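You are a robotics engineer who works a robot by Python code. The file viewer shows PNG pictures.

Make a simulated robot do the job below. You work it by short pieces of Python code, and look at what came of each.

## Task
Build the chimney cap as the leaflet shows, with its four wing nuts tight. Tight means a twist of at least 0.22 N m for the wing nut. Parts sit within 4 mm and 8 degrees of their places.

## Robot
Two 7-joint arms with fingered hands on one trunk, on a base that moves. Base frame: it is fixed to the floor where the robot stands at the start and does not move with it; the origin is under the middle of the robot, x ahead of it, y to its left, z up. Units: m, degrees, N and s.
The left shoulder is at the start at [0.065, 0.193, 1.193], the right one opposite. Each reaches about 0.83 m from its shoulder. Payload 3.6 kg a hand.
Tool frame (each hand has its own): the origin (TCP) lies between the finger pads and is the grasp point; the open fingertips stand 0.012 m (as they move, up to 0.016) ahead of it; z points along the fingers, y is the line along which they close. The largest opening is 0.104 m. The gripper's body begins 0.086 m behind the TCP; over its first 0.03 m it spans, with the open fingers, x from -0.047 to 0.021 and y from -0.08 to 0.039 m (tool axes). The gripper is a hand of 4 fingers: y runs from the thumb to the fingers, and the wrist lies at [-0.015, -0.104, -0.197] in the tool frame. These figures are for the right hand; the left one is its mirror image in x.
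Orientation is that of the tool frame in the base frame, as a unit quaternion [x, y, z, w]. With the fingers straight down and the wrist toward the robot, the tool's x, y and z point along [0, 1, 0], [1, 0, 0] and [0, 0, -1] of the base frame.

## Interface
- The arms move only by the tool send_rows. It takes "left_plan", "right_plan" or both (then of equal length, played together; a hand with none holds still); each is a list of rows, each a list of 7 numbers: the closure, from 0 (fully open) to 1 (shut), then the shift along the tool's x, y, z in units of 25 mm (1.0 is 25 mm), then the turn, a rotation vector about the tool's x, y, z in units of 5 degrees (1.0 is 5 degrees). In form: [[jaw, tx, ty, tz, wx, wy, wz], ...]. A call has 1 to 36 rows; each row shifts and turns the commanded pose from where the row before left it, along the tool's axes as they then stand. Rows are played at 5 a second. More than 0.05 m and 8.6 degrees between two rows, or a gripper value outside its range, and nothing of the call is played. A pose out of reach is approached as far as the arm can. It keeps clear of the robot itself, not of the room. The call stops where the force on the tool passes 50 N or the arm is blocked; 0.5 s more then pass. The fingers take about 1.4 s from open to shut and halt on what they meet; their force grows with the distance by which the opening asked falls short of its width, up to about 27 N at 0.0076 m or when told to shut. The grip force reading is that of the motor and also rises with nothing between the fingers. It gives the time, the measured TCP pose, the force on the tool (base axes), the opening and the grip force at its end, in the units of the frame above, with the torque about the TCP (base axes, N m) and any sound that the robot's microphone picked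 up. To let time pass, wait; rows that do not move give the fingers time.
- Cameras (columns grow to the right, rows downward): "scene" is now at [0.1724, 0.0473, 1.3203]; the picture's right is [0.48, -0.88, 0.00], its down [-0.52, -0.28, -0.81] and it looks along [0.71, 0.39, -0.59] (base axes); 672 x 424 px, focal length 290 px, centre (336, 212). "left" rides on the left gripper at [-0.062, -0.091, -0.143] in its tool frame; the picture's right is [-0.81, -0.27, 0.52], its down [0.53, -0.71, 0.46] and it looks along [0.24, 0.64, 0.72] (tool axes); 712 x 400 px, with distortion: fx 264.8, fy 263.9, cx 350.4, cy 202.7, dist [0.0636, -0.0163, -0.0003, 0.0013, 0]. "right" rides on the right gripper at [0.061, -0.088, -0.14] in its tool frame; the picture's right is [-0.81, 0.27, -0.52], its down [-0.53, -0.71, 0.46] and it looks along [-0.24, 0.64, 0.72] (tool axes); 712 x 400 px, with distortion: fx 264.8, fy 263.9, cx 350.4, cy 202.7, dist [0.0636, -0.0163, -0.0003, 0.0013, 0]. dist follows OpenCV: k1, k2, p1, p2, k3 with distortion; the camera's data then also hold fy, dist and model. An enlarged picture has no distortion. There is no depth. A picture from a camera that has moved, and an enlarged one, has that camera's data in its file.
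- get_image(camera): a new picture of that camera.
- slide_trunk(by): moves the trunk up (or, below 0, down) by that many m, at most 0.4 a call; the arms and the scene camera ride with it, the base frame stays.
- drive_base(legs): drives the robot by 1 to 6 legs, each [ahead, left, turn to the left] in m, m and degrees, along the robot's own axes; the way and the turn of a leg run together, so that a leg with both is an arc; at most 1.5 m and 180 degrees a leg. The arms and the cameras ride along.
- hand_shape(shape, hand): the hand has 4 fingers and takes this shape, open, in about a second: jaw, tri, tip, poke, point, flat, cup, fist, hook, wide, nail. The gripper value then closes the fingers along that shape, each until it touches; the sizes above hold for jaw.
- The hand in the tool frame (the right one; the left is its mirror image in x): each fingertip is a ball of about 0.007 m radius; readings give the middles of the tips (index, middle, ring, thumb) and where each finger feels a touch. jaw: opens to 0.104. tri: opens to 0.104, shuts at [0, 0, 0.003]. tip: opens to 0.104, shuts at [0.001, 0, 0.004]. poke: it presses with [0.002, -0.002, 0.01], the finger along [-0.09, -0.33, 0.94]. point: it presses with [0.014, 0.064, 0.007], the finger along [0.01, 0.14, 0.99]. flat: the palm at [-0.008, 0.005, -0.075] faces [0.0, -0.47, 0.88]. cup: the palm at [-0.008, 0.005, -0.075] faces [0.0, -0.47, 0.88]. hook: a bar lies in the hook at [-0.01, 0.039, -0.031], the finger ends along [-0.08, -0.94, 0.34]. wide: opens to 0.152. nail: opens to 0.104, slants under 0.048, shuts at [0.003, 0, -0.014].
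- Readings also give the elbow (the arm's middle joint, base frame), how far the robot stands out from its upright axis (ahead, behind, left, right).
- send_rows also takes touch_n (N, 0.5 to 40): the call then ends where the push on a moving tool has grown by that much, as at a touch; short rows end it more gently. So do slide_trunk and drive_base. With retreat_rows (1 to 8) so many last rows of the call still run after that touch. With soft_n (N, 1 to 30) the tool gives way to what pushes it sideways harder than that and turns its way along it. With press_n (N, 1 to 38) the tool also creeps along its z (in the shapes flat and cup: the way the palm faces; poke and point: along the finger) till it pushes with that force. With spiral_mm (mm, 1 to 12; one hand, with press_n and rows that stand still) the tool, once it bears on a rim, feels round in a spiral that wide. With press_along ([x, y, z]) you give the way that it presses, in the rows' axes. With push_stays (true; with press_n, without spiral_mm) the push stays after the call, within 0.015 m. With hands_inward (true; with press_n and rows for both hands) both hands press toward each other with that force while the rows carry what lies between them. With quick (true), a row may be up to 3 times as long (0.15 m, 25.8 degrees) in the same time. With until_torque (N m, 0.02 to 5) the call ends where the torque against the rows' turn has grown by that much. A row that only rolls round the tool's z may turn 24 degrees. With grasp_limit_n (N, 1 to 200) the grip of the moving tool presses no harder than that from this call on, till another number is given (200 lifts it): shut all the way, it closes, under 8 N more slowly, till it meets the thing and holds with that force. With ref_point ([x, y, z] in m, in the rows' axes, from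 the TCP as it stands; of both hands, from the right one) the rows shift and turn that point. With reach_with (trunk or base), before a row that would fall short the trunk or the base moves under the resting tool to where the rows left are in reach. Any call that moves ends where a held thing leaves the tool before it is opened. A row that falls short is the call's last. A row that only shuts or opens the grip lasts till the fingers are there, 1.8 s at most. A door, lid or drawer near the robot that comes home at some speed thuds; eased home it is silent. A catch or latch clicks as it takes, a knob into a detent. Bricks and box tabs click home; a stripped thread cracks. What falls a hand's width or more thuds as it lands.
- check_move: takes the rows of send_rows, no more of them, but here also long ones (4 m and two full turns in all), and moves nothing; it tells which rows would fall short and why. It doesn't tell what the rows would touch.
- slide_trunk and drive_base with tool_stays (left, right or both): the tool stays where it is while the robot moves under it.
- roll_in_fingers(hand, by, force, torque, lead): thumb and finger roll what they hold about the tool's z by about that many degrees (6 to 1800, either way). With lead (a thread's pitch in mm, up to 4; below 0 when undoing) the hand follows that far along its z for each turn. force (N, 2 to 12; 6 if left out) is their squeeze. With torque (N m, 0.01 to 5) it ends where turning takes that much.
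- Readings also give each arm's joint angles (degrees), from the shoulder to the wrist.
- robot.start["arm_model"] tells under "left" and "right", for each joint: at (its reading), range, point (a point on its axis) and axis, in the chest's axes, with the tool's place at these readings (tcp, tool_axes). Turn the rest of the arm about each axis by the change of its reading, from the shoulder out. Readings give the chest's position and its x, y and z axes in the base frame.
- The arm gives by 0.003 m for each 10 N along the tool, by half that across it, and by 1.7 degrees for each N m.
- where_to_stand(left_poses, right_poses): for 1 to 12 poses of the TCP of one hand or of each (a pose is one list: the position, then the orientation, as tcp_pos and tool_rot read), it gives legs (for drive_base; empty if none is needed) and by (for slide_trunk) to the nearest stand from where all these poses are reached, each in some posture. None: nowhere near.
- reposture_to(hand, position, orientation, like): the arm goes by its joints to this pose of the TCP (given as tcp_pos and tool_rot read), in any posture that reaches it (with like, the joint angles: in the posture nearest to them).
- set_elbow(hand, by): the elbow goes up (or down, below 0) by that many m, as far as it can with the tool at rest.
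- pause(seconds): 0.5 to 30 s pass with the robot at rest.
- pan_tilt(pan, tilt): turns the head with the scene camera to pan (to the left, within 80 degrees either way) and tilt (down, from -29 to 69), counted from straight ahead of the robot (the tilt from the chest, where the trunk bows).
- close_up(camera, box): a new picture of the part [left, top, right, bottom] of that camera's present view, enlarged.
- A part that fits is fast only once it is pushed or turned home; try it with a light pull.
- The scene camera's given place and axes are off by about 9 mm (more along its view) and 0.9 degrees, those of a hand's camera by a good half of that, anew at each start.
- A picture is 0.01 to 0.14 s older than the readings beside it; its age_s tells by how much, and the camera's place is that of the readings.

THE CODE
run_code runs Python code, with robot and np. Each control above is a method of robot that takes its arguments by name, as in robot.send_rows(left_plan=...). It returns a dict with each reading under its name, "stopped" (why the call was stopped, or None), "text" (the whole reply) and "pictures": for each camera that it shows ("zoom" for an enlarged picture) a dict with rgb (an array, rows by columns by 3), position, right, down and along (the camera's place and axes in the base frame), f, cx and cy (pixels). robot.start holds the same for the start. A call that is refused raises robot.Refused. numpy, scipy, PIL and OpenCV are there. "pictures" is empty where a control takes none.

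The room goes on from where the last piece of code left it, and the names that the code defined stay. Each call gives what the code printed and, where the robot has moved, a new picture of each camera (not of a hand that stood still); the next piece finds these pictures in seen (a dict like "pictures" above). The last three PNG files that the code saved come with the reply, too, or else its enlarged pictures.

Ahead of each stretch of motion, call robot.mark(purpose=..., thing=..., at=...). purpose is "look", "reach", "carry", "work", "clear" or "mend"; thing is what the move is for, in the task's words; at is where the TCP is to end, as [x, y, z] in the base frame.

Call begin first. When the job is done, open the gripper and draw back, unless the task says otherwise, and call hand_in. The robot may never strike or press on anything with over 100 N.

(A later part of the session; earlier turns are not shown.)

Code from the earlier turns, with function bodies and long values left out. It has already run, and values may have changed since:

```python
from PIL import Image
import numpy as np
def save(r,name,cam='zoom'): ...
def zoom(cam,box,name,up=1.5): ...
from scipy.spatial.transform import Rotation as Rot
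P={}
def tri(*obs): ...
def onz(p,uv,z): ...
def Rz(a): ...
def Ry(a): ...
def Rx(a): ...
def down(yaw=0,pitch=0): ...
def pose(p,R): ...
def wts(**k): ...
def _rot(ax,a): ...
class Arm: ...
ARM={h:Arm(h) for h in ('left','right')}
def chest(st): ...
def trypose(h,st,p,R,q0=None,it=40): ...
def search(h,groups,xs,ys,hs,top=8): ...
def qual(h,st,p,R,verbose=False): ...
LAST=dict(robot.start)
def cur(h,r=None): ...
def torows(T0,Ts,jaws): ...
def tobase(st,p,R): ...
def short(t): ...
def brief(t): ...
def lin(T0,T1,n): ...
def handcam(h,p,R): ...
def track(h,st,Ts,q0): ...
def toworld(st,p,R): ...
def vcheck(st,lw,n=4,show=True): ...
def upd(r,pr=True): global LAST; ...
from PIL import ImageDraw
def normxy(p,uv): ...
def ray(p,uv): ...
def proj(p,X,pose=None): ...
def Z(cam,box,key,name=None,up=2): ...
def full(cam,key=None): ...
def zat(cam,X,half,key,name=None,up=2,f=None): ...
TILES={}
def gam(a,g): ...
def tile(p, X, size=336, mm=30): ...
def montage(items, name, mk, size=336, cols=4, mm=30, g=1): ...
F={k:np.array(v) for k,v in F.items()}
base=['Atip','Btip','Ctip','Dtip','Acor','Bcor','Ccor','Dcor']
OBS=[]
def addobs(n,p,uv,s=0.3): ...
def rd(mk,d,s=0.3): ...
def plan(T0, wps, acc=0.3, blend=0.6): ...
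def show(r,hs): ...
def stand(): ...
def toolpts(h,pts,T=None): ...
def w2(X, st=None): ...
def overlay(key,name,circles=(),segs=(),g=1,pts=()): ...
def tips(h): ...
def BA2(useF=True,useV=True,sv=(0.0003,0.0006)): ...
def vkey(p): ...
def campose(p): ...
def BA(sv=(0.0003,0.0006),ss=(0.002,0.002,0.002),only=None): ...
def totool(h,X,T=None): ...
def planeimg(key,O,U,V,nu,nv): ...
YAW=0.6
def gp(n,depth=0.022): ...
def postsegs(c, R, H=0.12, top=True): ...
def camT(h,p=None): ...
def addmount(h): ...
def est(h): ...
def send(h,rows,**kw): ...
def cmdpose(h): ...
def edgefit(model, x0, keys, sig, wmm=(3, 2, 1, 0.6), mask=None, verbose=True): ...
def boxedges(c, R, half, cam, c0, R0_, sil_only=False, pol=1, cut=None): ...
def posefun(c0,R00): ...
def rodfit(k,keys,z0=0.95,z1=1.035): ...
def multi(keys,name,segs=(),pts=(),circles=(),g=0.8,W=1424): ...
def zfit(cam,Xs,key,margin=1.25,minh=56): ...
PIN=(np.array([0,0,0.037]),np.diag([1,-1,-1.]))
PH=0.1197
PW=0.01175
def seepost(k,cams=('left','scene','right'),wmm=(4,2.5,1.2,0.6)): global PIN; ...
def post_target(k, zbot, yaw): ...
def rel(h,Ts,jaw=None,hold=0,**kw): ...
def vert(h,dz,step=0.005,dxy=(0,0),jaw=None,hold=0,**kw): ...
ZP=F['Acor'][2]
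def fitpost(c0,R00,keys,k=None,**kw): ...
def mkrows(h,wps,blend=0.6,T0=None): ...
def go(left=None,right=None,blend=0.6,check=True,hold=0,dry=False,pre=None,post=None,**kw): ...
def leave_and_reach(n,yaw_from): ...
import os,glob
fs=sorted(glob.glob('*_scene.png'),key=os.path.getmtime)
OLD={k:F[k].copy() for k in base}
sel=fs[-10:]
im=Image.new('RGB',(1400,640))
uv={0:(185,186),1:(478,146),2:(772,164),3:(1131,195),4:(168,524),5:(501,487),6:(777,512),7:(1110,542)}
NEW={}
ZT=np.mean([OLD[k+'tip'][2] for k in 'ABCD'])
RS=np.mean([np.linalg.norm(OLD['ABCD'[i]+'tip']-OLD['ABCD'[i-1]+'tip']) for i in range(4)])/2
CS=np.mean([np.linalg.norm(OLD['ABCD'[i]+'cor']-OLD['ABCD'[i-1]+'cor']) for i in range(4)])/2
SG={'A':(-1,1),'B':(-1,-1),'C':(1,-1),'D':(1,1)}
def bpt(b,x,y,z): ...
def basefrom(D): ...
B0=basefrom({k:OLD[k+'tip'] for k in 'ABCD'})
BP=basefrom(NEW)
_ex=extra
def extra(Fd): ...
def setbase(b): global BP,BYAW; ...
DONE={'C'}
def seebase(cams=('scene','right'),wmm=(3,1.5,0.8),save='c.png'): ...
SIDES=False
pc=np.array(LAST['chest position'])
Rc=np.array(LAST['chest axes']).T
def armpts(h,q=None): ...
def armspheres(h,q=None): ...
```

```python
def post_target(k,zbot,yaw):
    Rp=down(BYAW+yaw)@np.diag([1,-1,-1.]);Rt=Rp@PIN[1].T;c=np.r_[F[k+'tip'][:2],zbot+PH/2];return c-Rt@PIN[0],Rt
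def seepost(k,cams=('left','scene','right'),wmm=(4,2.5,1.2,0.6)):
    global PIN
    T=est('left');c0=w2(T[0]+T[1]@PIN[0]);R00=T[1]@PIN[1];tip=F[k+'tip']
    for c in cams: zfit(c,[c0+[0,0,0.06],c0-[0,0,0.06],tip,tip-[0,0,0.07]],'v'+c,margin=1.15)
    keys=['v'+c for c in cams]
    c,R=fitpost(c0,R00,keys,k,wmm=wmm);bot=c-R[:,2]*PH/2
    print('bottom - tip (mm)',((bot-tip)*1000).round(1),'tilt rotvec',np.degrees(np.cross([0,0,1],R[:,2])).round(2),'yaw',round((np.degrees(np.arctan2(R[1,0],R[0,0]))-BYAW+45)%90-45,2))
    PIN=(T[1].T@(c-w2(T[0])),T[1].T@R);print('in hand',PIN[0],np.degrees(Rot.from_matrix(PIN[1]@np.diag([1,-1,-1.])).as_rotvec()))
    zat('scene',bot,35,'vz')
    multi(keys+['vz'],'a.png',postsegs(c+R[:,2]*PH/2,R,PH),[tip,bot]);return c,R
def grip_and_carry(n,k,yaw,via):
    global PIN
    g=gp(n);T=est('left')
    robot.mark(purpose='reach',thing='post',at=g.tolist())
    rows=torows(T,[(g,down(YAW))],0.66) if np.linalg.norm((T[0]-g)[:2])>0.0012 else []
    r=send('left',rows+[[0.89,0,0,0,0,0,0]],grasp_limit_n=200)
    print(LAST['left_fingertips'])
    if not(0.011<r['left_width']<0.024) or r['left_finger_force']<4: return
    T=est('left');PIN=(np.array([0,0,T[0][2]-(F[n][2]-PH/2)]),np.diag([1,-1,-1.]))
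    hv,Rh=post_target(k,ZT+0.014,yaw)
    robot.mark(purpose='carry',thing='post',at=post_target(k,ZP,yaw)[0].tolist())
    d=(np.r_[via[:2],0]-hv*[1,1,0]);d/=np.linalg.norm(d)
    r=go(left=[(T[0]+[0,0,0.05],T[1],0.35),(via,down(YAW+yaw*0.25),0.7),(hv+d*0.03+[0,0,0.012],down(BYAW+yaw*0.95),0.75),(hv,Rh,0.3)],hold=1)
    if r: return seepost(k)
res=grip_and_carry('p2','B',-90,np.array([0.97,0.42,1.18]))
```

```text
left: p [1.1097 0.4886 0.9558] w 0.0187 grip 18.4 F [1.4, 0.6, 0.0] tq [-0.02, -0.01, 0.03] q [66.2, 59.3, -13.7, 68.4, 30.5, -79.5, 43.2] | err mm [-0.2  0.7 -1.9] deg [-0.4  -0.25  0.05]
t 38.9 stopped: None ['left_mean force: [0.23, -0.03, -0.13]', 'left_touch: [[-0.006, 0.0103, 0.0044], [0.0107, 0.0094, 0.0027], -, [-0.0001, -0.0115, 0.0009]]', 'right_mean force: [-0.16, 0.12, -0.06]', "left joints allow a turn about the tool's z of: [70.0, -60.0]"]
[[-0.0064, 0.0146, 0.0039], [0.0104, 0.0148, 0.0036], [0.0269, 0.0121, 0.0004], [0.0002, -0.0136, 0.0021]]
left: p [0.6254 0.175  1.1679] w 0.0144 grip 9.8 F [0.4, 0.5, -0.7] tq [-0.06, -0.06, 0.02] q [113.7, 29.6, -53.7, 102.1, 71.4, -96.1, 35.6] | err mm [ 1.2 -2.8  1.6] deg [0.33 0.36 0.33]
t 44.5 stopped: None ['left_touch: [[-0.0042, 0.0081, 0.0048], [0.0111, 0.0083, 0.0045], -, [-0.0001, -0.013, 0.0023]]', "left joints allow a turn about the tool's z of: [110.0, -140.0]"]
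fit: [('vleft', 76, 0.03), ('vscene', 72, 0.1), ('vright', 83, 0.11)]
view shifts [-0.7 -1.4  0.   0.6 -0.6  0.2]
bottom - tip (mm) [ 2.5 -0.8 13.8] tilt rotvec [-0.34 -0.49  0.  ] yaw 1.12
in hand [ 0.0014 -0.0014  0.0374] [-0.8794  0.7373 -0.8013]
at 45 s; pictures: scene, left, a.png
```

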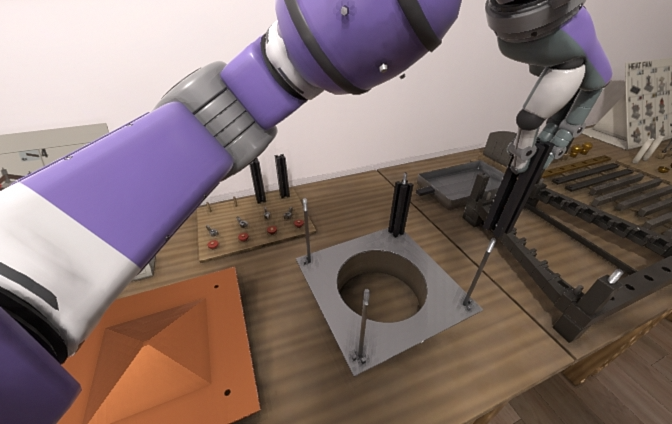

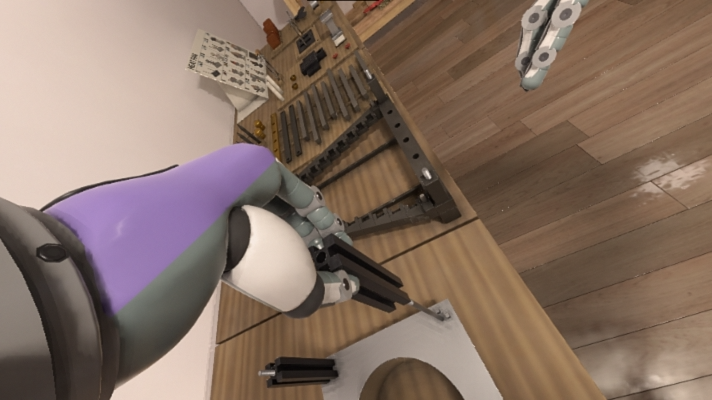

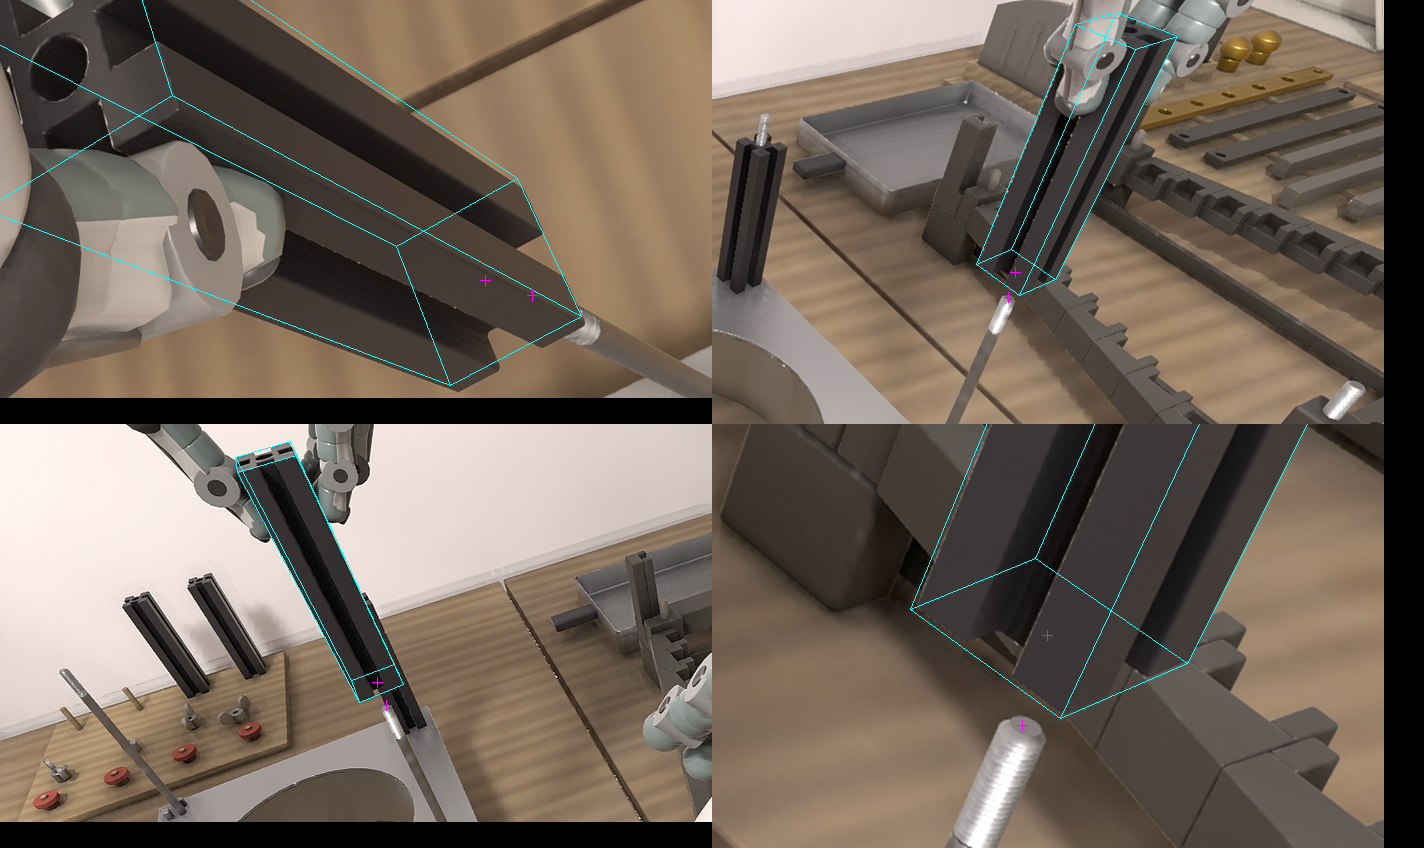

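```python
def predq(h,Ts,q=None):
    q=np.radians(LAST[h+'_joint angles']) if q is None else q;pc=np.array(LAST['chest position']);Rc=np.array(LAST['chest axes']).T
    for p,R in Ts: q,e,_=ARM[h].ik(Rc.T@(p-pc),Rc.T@R,q,it=20)
    return q
def clear_rods(h,q):
    best=9
    for X,rad in armspheres(h,q):
        for k in 'ABCD':
            t=F[k+'tip'];best=min(best,np.linalg.norm(X-np.r_[t[:2],min(t[2],X[2])])-rad-(0.003 if X[2]>1.04 else 0.017))
    return best
def insert_post(k,yaw,c,R):
    T1=post_target(k,ZT+0.007,yaw);T2=post_target(k,ZT+0.003,yaw)
    cl=clear_rods('left',predq('left',lin(T2,post_target(k,ZP,yaw),6)));print('arm clearance at the bottom',round(cl,3))
    if cl<0.012: return
    rel('left',lin(est('left'),T1,2)+[T2],hold=1)
    c,R=seepost(k,wmm=(2,1.2,0.6));bot=c-R[:,2]*PH/2
    if np.linalg.norm((bot-F[k+'tip'])[:2])>1.3e-3:
        rel('left',[post_target(k,ZT+0.002,yaw)],hold=1);c,R=seepost(k,wmm=(2,1.2,0.6));bot=c-R[:,2]*PH/2
        if np.linalg.norm((bot-F[k+'tip'])[:2])>1.5e-3: return
    return slide_post(k,yaw,bot[2])
def slide_post(k,yaw,z,first=-0.001):
    Ts=[post_target(k,z+first,yaw)];T2=post_target(k,ZP-0.002,yaw);Ts+=lin(Ts[-1],T2,int((z-ZP)/0.0049)+1)
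    rel('left',Ts,touch_n=4.5)
    c,R=seepost(k,wmm=(3,2,1.2,0.6));print('bottom above plate mm',round((c[2]-PH/2-ZP)*1000,1));return c,R
res=insert_post('B',-90,*res)
```

```text
arm clearance at the bottom 0.064
left: p [0.6235 0.175  1.1555] w 0.0144 grip 10.5 F [0.2, -1.6, -1.9] tq [0.02, 0.01, 0.04] q [112.1, 30.1, -53.8, 103.1, 71.2, -94.9, 34.8] | err mm [ 0.1 -0.8 -0.6] deg [-0.39 -0.21 -0.02]
t 45.4 stopped: None ['left_touch: [[-0.0052, 0.0087, 0.0048], [0.0109, 0.0085, 0.0049], -, [-0.0001, -0.0122, 0.002]]', "left joints allow a turn about the tool's z of: [110.0, -140.0]"]
fit: [('vleft', 61, 0.05), ('vscene', 71, 0.08), ('vright', 54, 0.1)]
view shifts [ 0.1 -3.   0.4 -2.  -0.5 -0.4]
bottom - tip (mm) [ 3.  -4.1  3.5] tilt rotvec [-0.6  -0.25  0.  ] yaw -0.12
in hand [0.0033 0.0002 0.0363] [-1.0722  0.7645 -0.696 ]
left: p [0.6208 0.1789 1.1542] w 0.0144 grip 10.0 F [-0.2, 0.2, -0.6] tq [-0.02, -0.03, -0.01] q [112.0, 30.1, -53.7, 103.4, 71.7, -95.4, 35.2] | err mm [-0.6  1.8  0.1] deg [-0.02  0.12 -0.24]
t 45.9 stopped: None ['left_touch: [[-0.0054, 0.0086, 0.0039], [0.0107, 0.0077, 0.005], -, [0.0004, -0.0129, 0.0024]]', "left joints allow a turn about the tool's z of: [110.0, -140.0]"]
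fit: [('vleft', 62, 0.05), ('vscene', 71, 0.12), ('vright', 83, 0.08)]
view shifts [-0.6 -0.9  0.3  0.3 -0.6 -0.1]
bottom - tip (mm) [-1.8  3.4  2.1] tilt rotvec [ 0.22 -0.05  0.  ] yaw 1.56
in hand [ 0.0016 -0.0014  0.037 ] [-0.9756  0.8608 -2.3802]
at 46 s; pictures: scene, left, a.png
```

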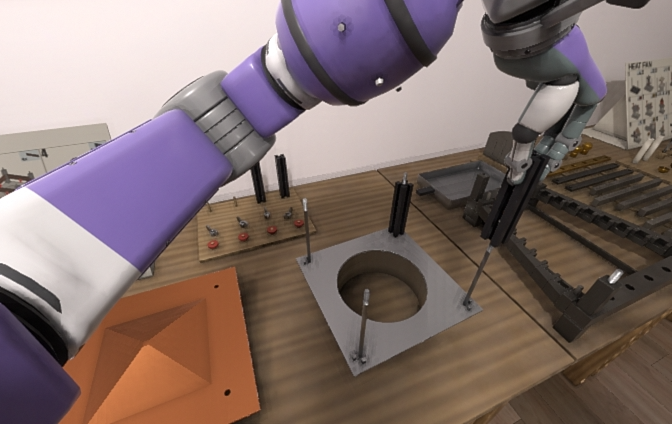

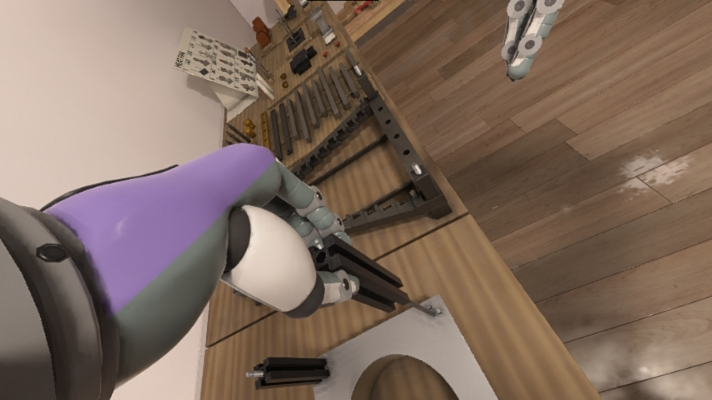

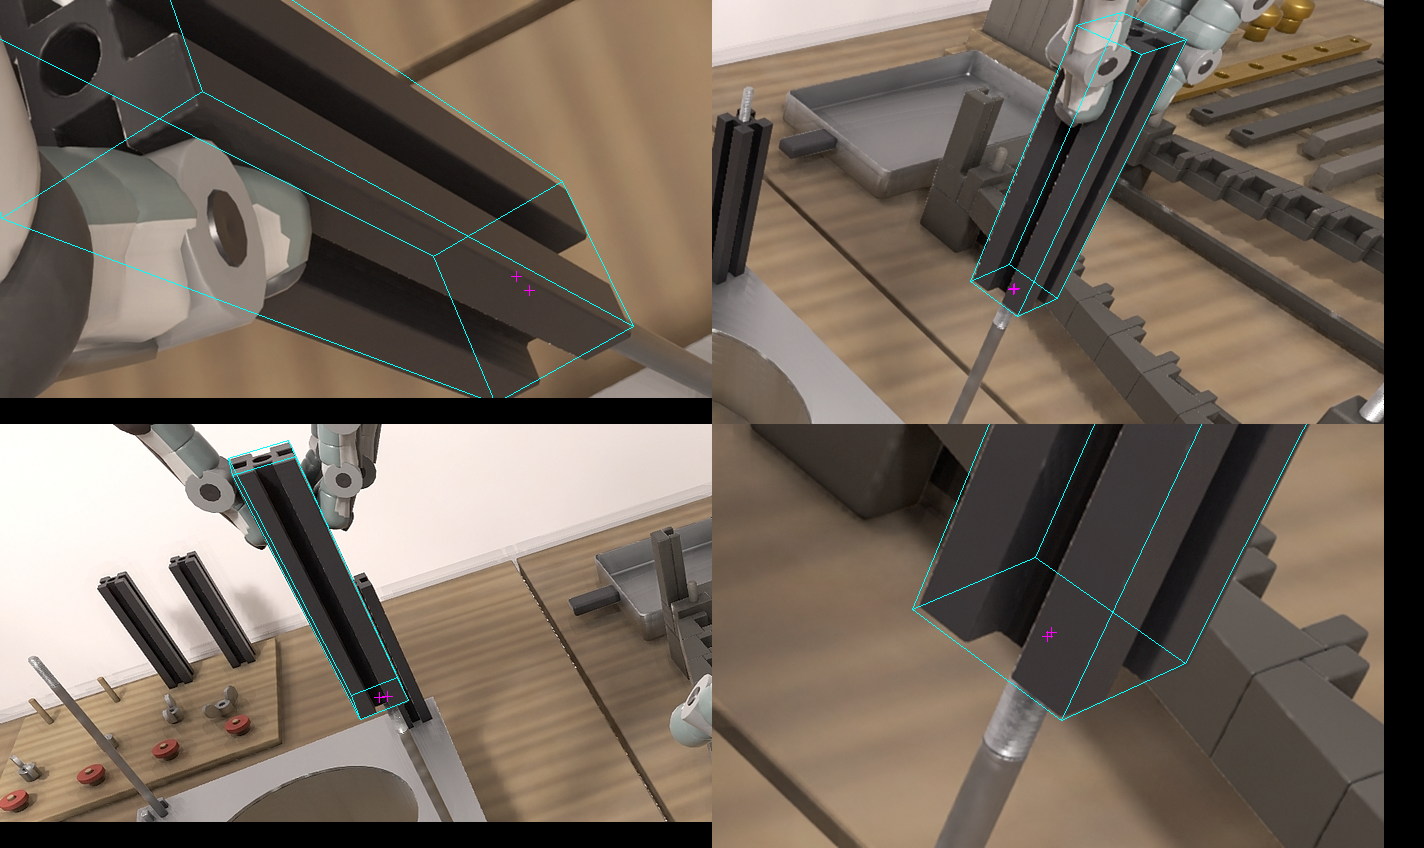

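```python
def est(h):
    a=camT(h);b=cur(h);return 0.85*a[0]+0.15*b[0],Rot.from_matrix([a[1],b[1]]).mean([0.85,0.15]).as_matrix()
GW=0.0036
def postedges(c,R,cam,c0,R0_):
    E=boxedges(c,R,np.array([PW,PW,PH/2]),cam,c0,R0_,sil_only=True,cut={0:[(-1,-0.3),(0.3,1)],1:[(-1,-0.3),(0.3,1)]})
    v=R0_.T@(cam-c0);vh=v[:2]/np.linalg.norm(v[:2])
    for a in (0,1):
        s=np.sign(v[a])
        if abs(vh[a])<0.35: continue
        b=1-a;t=np.sign(v[b])      # the groove lip nearer to the camera always hides the dark inside
        for tt in ((t,) if abs(vh[b])>0.3 else (1,-1)):
            q=np.zeros(3);q[a]=s*PW;q[b]=tt*GW;I=q.copy();I[b]=0;dz=np.array([0,0,PH/2])
            E.append((c+R@(q-dz),c+R@(q+dz*0.9),c+R@(I-dz),1))
    return E
def fitpost(c0,R00,keys,k=None,sig=(0.003,)*3+(0.03,)*3,wmm=(4,2.5,1.2,0.6),h='left'):
    pf=posefun(c0,R00);tp=tips(h);cams=[campose(P[q])[0] for q in keys];zb=(c0-R00[:,2]*PH/2)[2]
    if zb<0.975:k=None
    z0,z1=max(0.925,min(0.97,zb-0.07)),min(1.033,zb-0.025)
    def model(x,cam,xs):
        i=int(np.argmin([np.linalg.norm(cam-q) for q in cams]));v=cam-c0;n=np.array([-v[1],v[0],0]);n/=np.linalg.norm(n);up=np.cross(v,n);up/=np.linalg.norm(up)
        sh=n*x[6+2*i]+up*x[7+2*i];c,R=pf(x);E=postedges(c+sh,R,cam,*pf(xs))
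        if k:
            a=F[k+'tip']+sh;zz=z1-(0.03 if P[keys[i]]['cam']=='left' else 0)
            E+=[(np.r_[a[:2],z0]+s*n*0.003,np.r_[a[:2],max(zz,z0+0.005)]+s*n*0.003,np.r_[a[:2],z0],0) for s in (-1,1)]
        return E
    def mask(X,p):
        o=campose(p)[0];v=(X-o)/np.linalg.norm(X-o)
        return min(np.linalg.norm(np.cross(t-o,v)) for t in tp)<0.012
    x=edgefit(model,np.zeros(6+2*len(keys)),keys,np.r_[sig,[0.0007,0.0006]*len(keys)],wmm,mask);print('view shifts',(x[6:]*1000).round(1))
    global FITOK
    FITOK=np.abs(x[6:]).max()<0.002
    return pf(x)
c,R=seepost('B',wmm=(4,3,2,1.2,0.6))
```

```text
fit: [('vleft', 99, 0.04), ('vscene', 118, 0.1), ('vright', 133, 0.08)]
view shifts [-0.6 -1.1  0.3  0.3 -0.6 -0.1]
bottom - tip (mm) [-1.5  3.   2. ] tilt rotvec [ 0.17 -0.06  0.  ] yaw -0.33
in hand [ 0.0018 -0.0011  0.0373] [-1.0342  0.8691 -0.4687]
at 46 s; pictures: a.png
```

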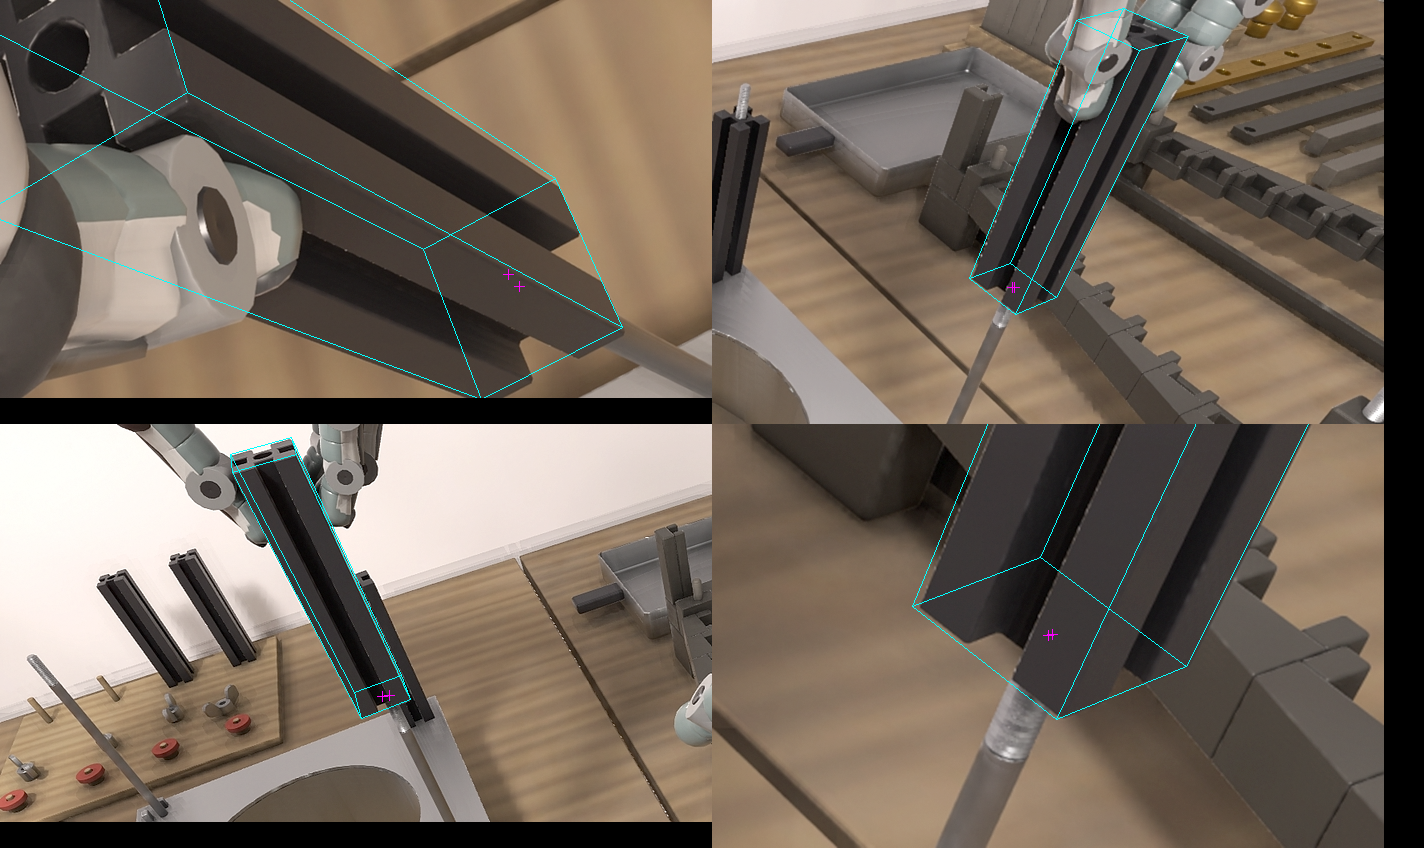

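```python
WM=(4,3,2,1.2,0.6)
rel('left',[post_target('B',ZT+0.002,-90)],hold=1)
c,R=seepost('B',wmm=WM);bot=c-R[:,2]*PH/2
if FITOK and np.linalg.norm((bot-F['Btip'])[:2])<1.5e-3: res=slide_post('B',-90,bot[2])
```

```text
left: p [0.622  0.1766 1.1549] w 0.0144 grip 9.4 F [0.9, 0.0, -1.3] tq [-0.03, 0.0, -0.03] q [112.2, 29.9, -53.8, 102.9, 71.5, -95.5, 35.4] | err mm [-1.1  0.7 -0.2] deg [0.26 0.02 0.11]
t 46.6 stopped: None ['left_touch: [[-0.0062, 0.0088, 0.0037], [0.011, 0.0082, 0.0043], -, [0.0014, -0.0129, 0.0023]]', "left joints allow a turn about the tool's z of: [110.0, -140.0]"]
fit: [('vleft', 100, 0.05), ('vscene', 116, 0.1), ('vright', 127, 0.07)]
view shifts [ 0.5 -1.   0.2  0.5 -0.6  0.1]
bottom - tip (mm) [-0.3  1.6  1.1] tilt rotvec [ 0.41  0.06 -0.  ] yaw -1.65
in hand [ 0.0027 -0.0018  0.0372] [-0.79    0.8588  1.2443]
at 47 s; pictures: scene, a.png
```

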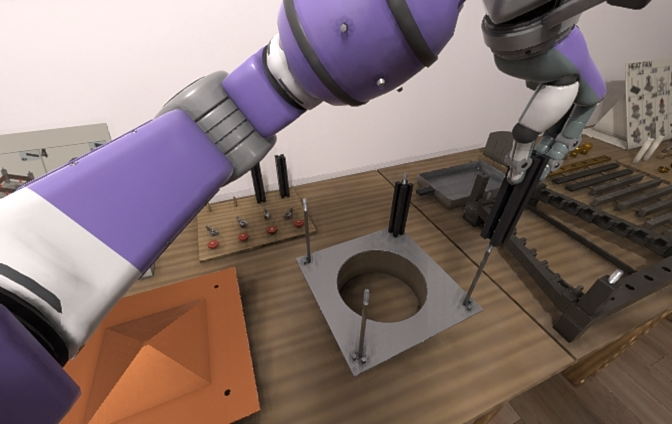

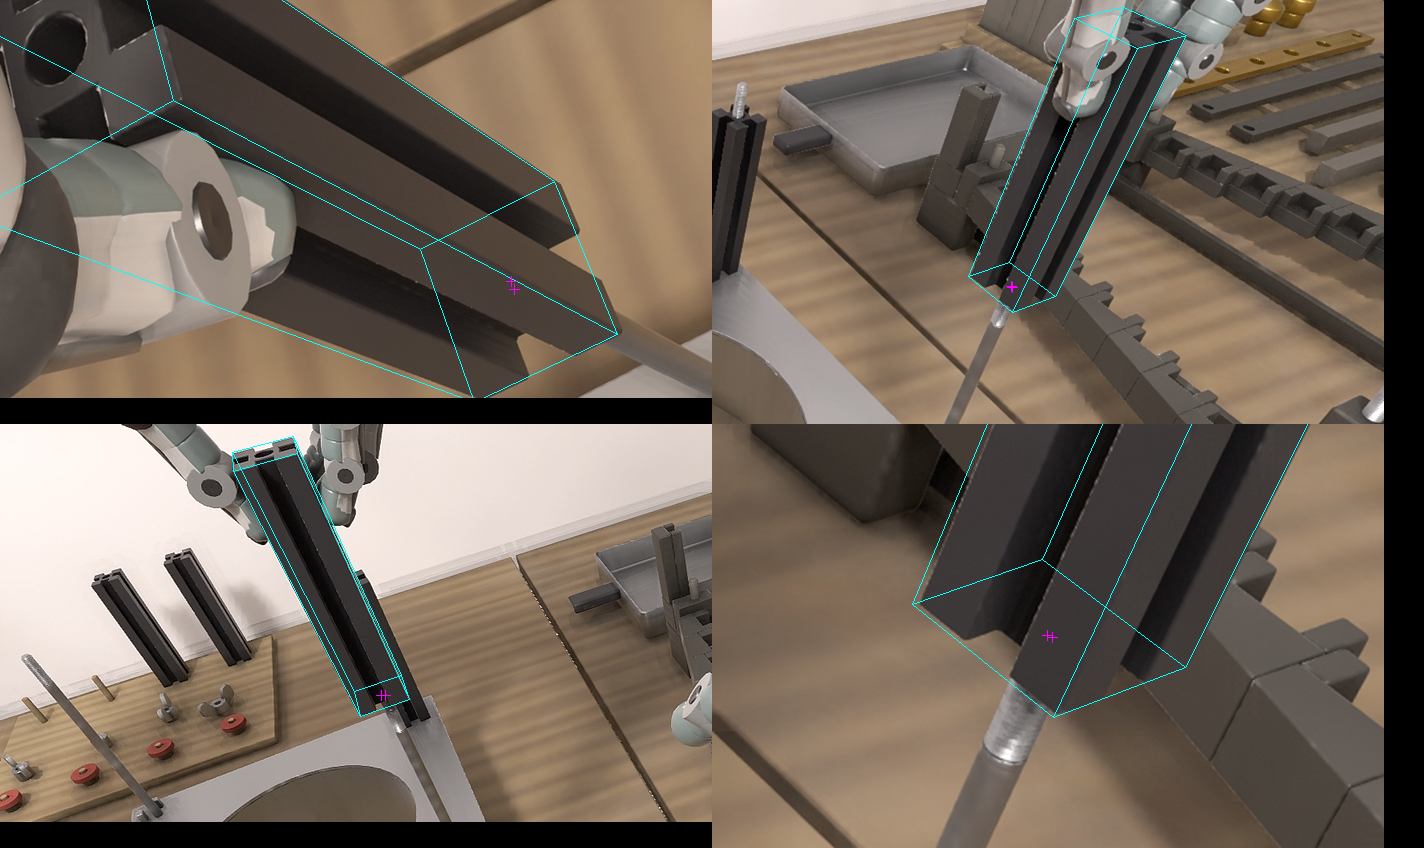

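```python
def post_target(k,zbot,yaw):
    w=Rot.from_matrix(PIN[1]@np.diag([1,-1,-1.])).as_rotvec();w[2]=0;Pin=Rot.from_rotvec(w).as_matrix()@np.diag([1,-1,-1.])
    Rp=down(BYAW+yaw)@np.diag([1,-1,-1.]);Rt=Rp@Pin.T;c=np.r_[F[k+'tip'][:2],zbot+PH/2];return c-Rt@PIN[0],Rt
def slide_post(k,yaw,z):
    Ts=[post_target(k,z,yaw),post_target(k,z-0.002,yaw)];T2=post_target(k,ZP-0.002,yaw);Ts+=lin(Ts[-1],T2,int((z-ZP)/0.0049)+1)
    rel('left',Ts,touch_n=4.5)
    c,R=seepost(k,wmm=WM);print('bottom above plate mm',round((c[2]-PH/2-ZP)*1000,1));return c,R
c,R=slide_post('B',-90,bot[2])
```

```text
left: p [0.6214 0.1747 1.1321] w 0.0136 grip 10.8 F [-0.4, -0.4, -0.9] tq [0.0, -0.05, 0.02] q [109.3, 31.2, -55.3, 105.1, 69.6, -92.6, 36.1] | err mm [ -0.8  -0.6 122.8] deg [-0.08  0.26 -0.36]
t 48.8 stopped: stopped in row 9 (left hand): the force on the tool changed by as much as was asked; the commanded pose now lies on the row's line, as far along as the tool got ['left_touch: [[-0.0068, 0.0081, 0.003], [0.011, 0.0092, 0.0042], -, [-0.0003, -0.013, 0.003]]', "left joints allow a turn about the tool's z of: [110.0, -150.0]", "stopped in row 9 (left hand): the force on the tool changed by as much as was asked; the commanded pose now lies on the row's line, as far along as the tool got"]
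fit: [('vleft', 89, 0.04), ('vscene', 119, 0.08), ('vright', 124, 0.07)]
view shifts [-1.3 -1.2  0.2 -0.1 -0.7 -0.3]
bottom - tip (mm) [ -0.8   0.7 -20.6] tilt rotvec [ 0.67 -0.46  0.  ] yaw -1.56
in hand [ 0.0016 -0.0014  0.0375] [-0.2141  1.4797  1.2149]
bottom above plate mm 121.1
at 49 s; pictures: scene, left, a.png
```

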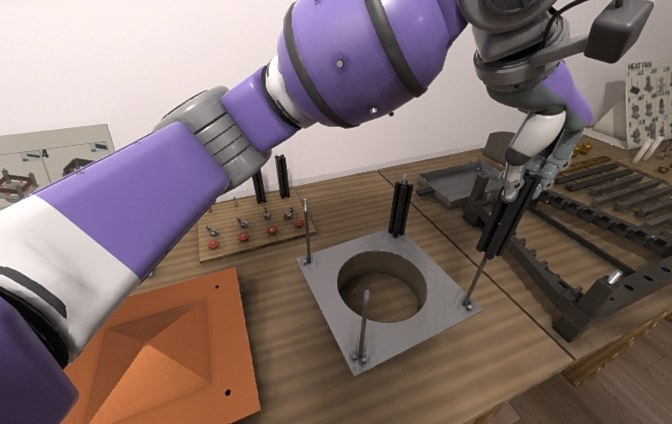

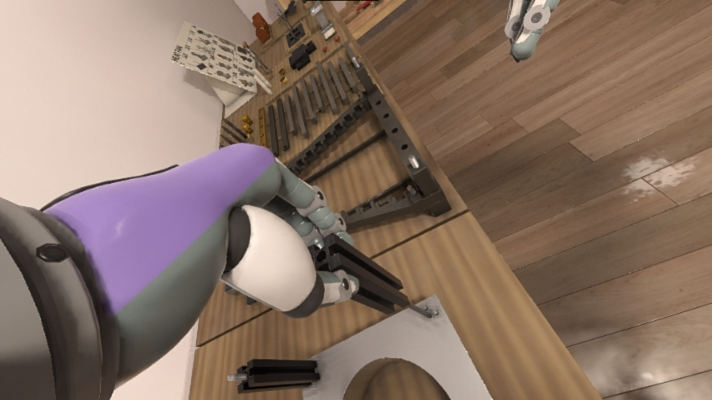

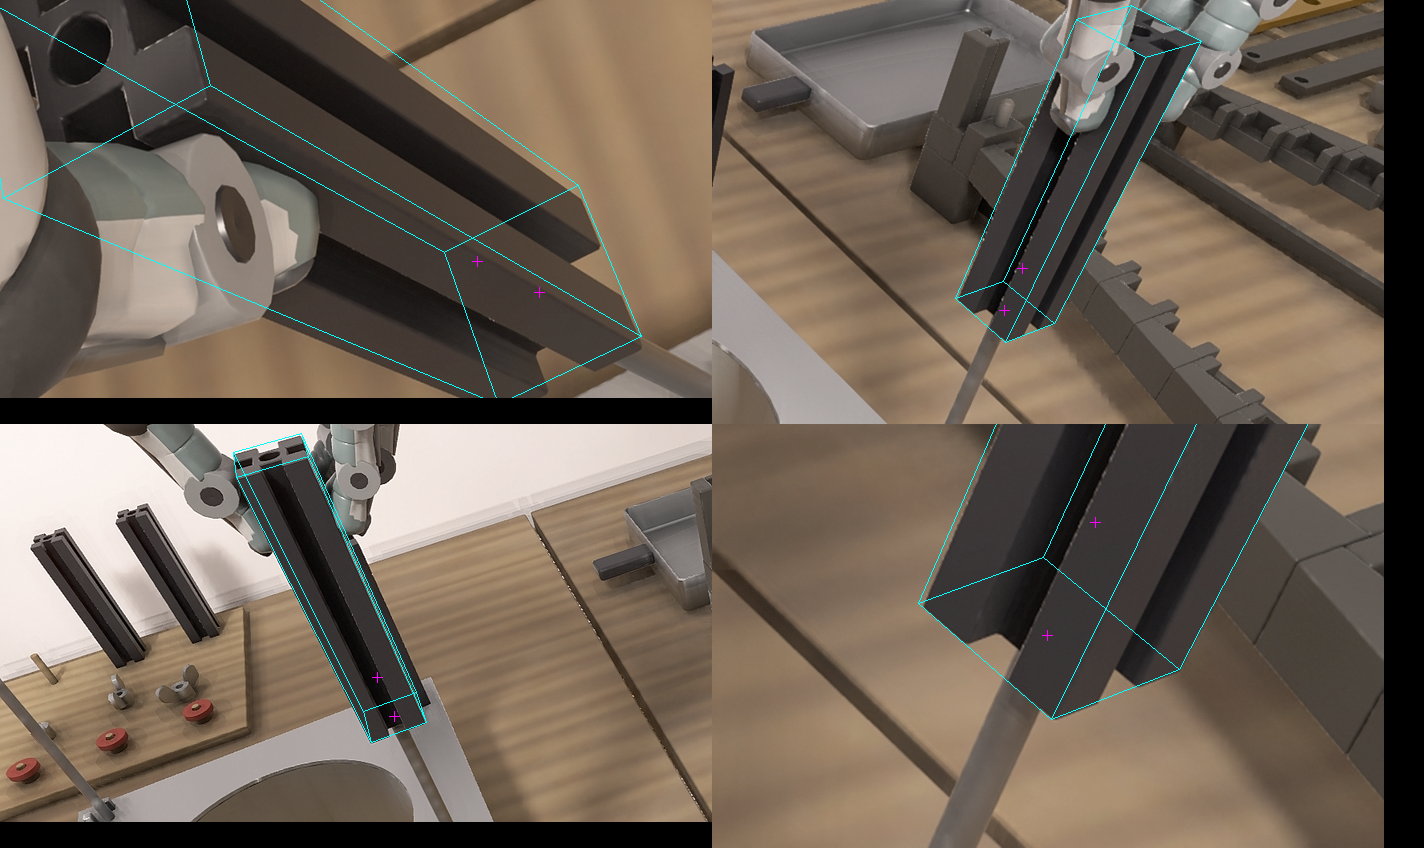

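```python
def slide_post(k,yaw,z,lift=0.0005):
    Ts=[post_target(k,z+lift,yaw),post_target(k,z-0.002,yaw)];T2=post_target(k,ZP-0.002,yaw);Ts+=lin(Ts[-1],T2,int((z-ZP)/0.0049)+1)
    rel('left',Ts,touch_n=4.5)
    c,R=seepost(k,wmm=WM);print('bottom above plate mm',round((c[2]-PH/2-ZP)*1000,1));return c,R
c,R=slide_post('B',-90,c[2]-PH/2)
```

```text
left: p [0.6247 0.1761 1.1315] w 0.0135 grip 11.2 F [0.6, 0.6, -0.3] tq [0.02, 0.02, -0.03] q [109.0, 31.5, -55.0, 105.3, 69.2, -92.4, 36.4] | err mm [  1.   -0.1 122. ] deg [ 0.07 -0.11  0.1 ]
t 50.1 stopped: stopped in row 4 (left hand): the force on the tool changed by as much as was asked; the commanded pose now lies on the row's line, as far along as the tool got ['left_touch: [[-0.0065, 0.0082, 0.0036], [0.0116, 0.0077, 0.0033], -, [0.0001, -0.0133, 0.0021]]', "left joints allow a turn about the tool's z of: [110.0, -150.0]", "stopped in row 4 (left hand): the force on the tool changed by as much as was asked; the commanded pose now lies on the row's line, as far along as the tool got"]
fit: [('vleft', 87, 0.05), ('vscene', 114, 0.09), ('vright', 124, 0.09)]
view shifts [-0.  -0.2  0.3  0.2 -0.6 -0.2]
bottom - tip (mm) [ -1.1   0.6 -20.4] tilt rotvec [ 0.85  0.79 -0.  ] yaw 0.49
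in hand [ 0.001  -0.0026  0.0372] [ 0.5659  0.5999 -0.3363]
bottom above plate mm 121.4
at 50 s; pictures: scene, a.png
```

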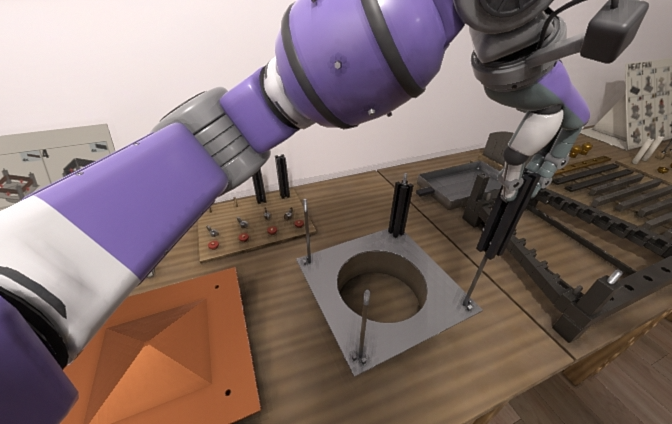

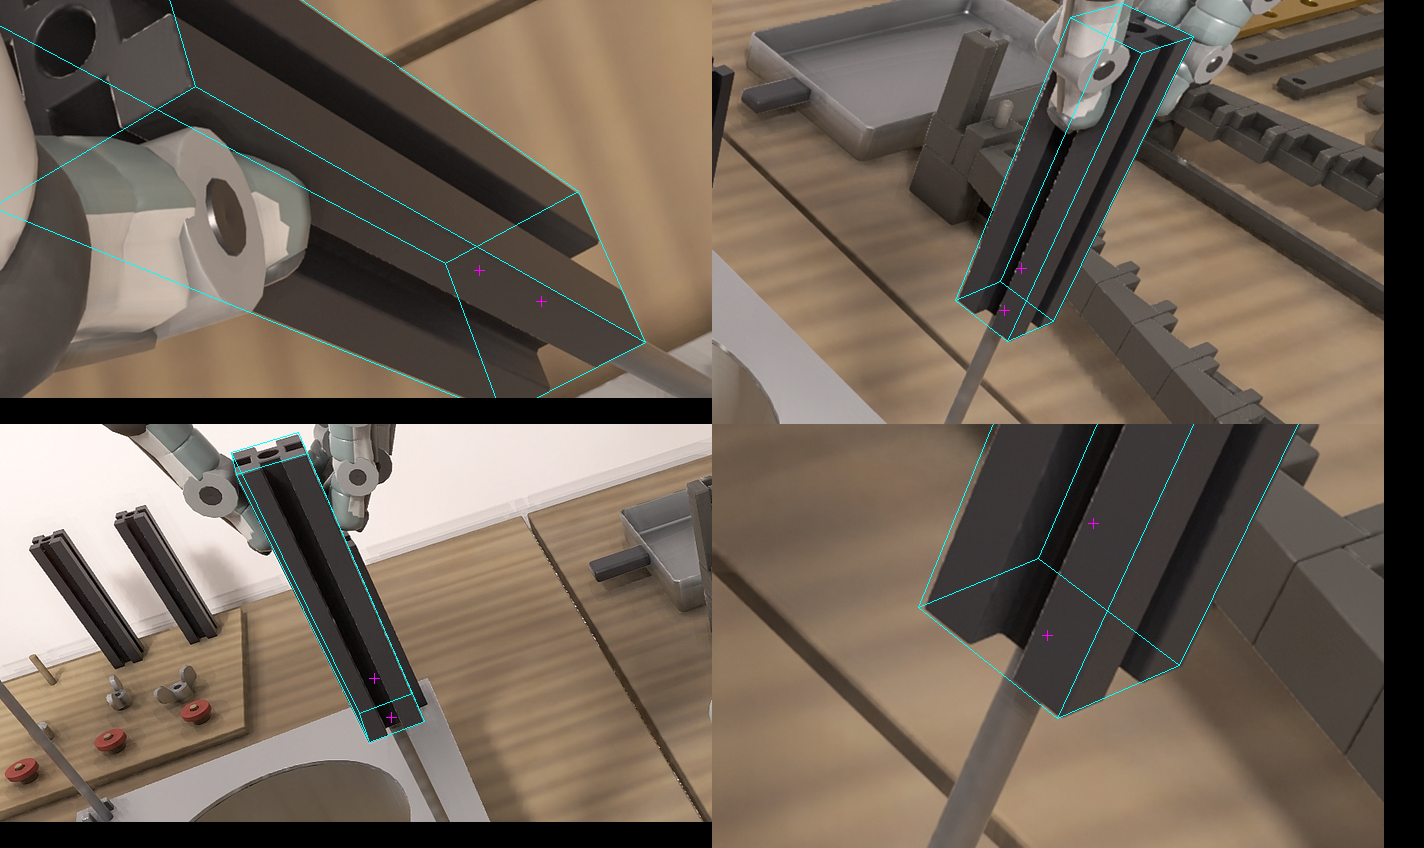

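```python
z=c[2]-PH/2
rel('left',[post_target('B',z+0.003,-90)],hold=1)
c,R=seepost('B',wmm=WM)
```

```text
left: p [0.6225 0.1758 1.1351] w 0.0135 grip 6.9 F [0.3, 0.2, -1.2] tq [-0.01, -0.03, 0.0] q [109.1, 31.8, -55.0, 106.4, 68.5, -92.3, 36.8] | err mm [-1.3  0.3 -0.5] deg [ 0.01 -0.01  0.1 ]
t 50.8 stopped: None ['left_touch: [[-0.0057, 0.0083, 0.0037], [0.0112, 0.0083, 0.0047], -, [-0.0003, -0.0131, 0.0028]]', "left joints allow a turn about the tool's z of: [120.0, -150.0]"]
fit: [('vleft', 90, 0.05), ('vscene', 118, 0.09), ('vright', 126, 0.09)]
view shifts [-0.7  0.2  0.3  0.4 -0.5 -0.2]
bottom - tip (mm) [  0.2  -0.5 -18.9] tilt rotvec [-0.41  0.14  0.  ] yaw 0.37
in hand [ 0.0006 -0.0025  0.0381] [ 0.1293  0.3561 -0.1746]
at 51 s; pictures: scene, a.png
```

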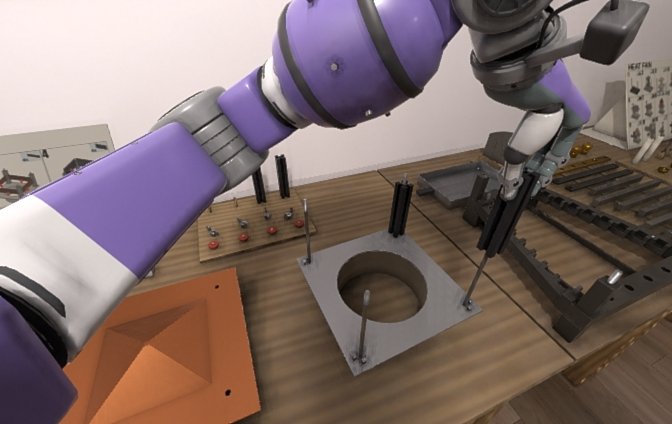

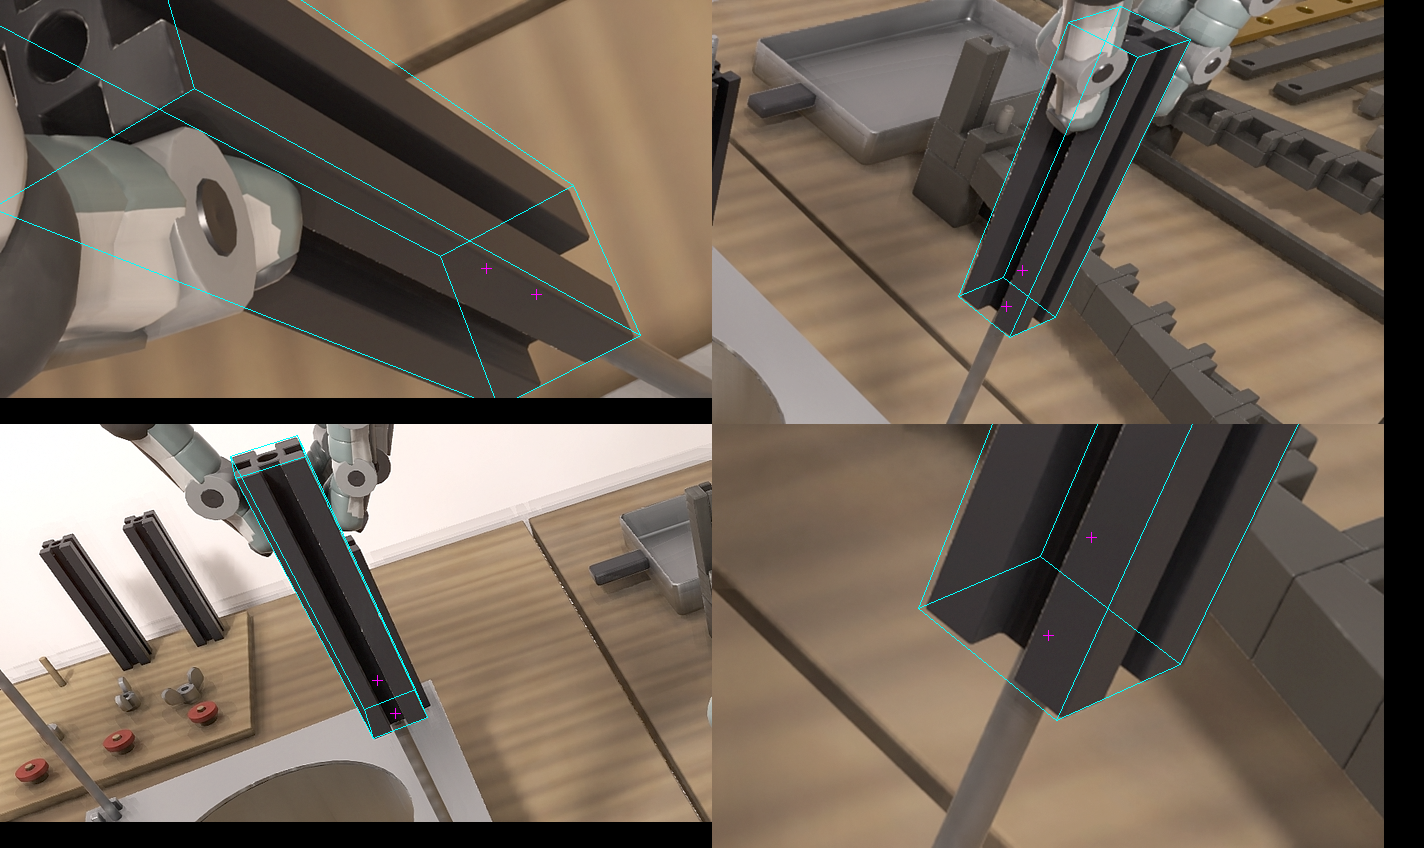

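```python
z=c[2]-PH/2
T=est('left');Ts=[(T[0]+[0,0.0002,-0.003],T[1]),(T[0]+[0,0.0002,-0.007],T[1])];Ts+=lin(Ts[-1],post_target('B',ZP-0.002,-90),24)
rel('left',Ts,touch_n=4.5)
c,R=seepost('B',wmm=WM);print('bottom above plate mm',round((c[2]-PH/2-ZP)*1000,1))
```

```text
left: p [0.6228 0.1752 1.0129] w 0.0143 grip 4.6 F [0.6, -0.2, 0.0] tq [-0.02, 0.02, -0.01] q [94.1, 35.7, -60.2, 112.3, 55.8, -81.5, 37.8] | err mm [-1.1 -0.2  2.8] deg [-0.55  0.09  0.1 ]
t 56.8 stopped: stopped in row 26 (left hand): the force on the tool changed by as much as was asked; the commanded pose now lies on the row's line, as far along as the tool got ['left_touch: [[-0.0057, 0.007, 0.0042], [0.0106, 0.0066, 0.004], -, [-0.0001, -0.0143, 0.002]]', "left joints allow a turn about the tool's z of: [180.0, -150.0]", "stopped in row 26 (left hand): the force on the tool changed by as much as was asked; the commanded pose now lies on the row's line, as far along as the tool got"]
fit: [('vleft', 59, 0.02), ('vscene', 95, 0.09), ('vright', 97, 0.1)]
view shifts [-0.3  1.   0.7  0.1 -0.1 -0.2]
bottom - tip (mm) [   0.4    0.3 -140.7] tilt rotvec [-0.21 -0.11  0.  ] yaw -0.66
in hand [ 0.001 -0.004  0.038] [0.5201 0.6393 0.8992]
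bottom above plate mm 1.1
at 57 s; pictures: scene, left, a.png
```

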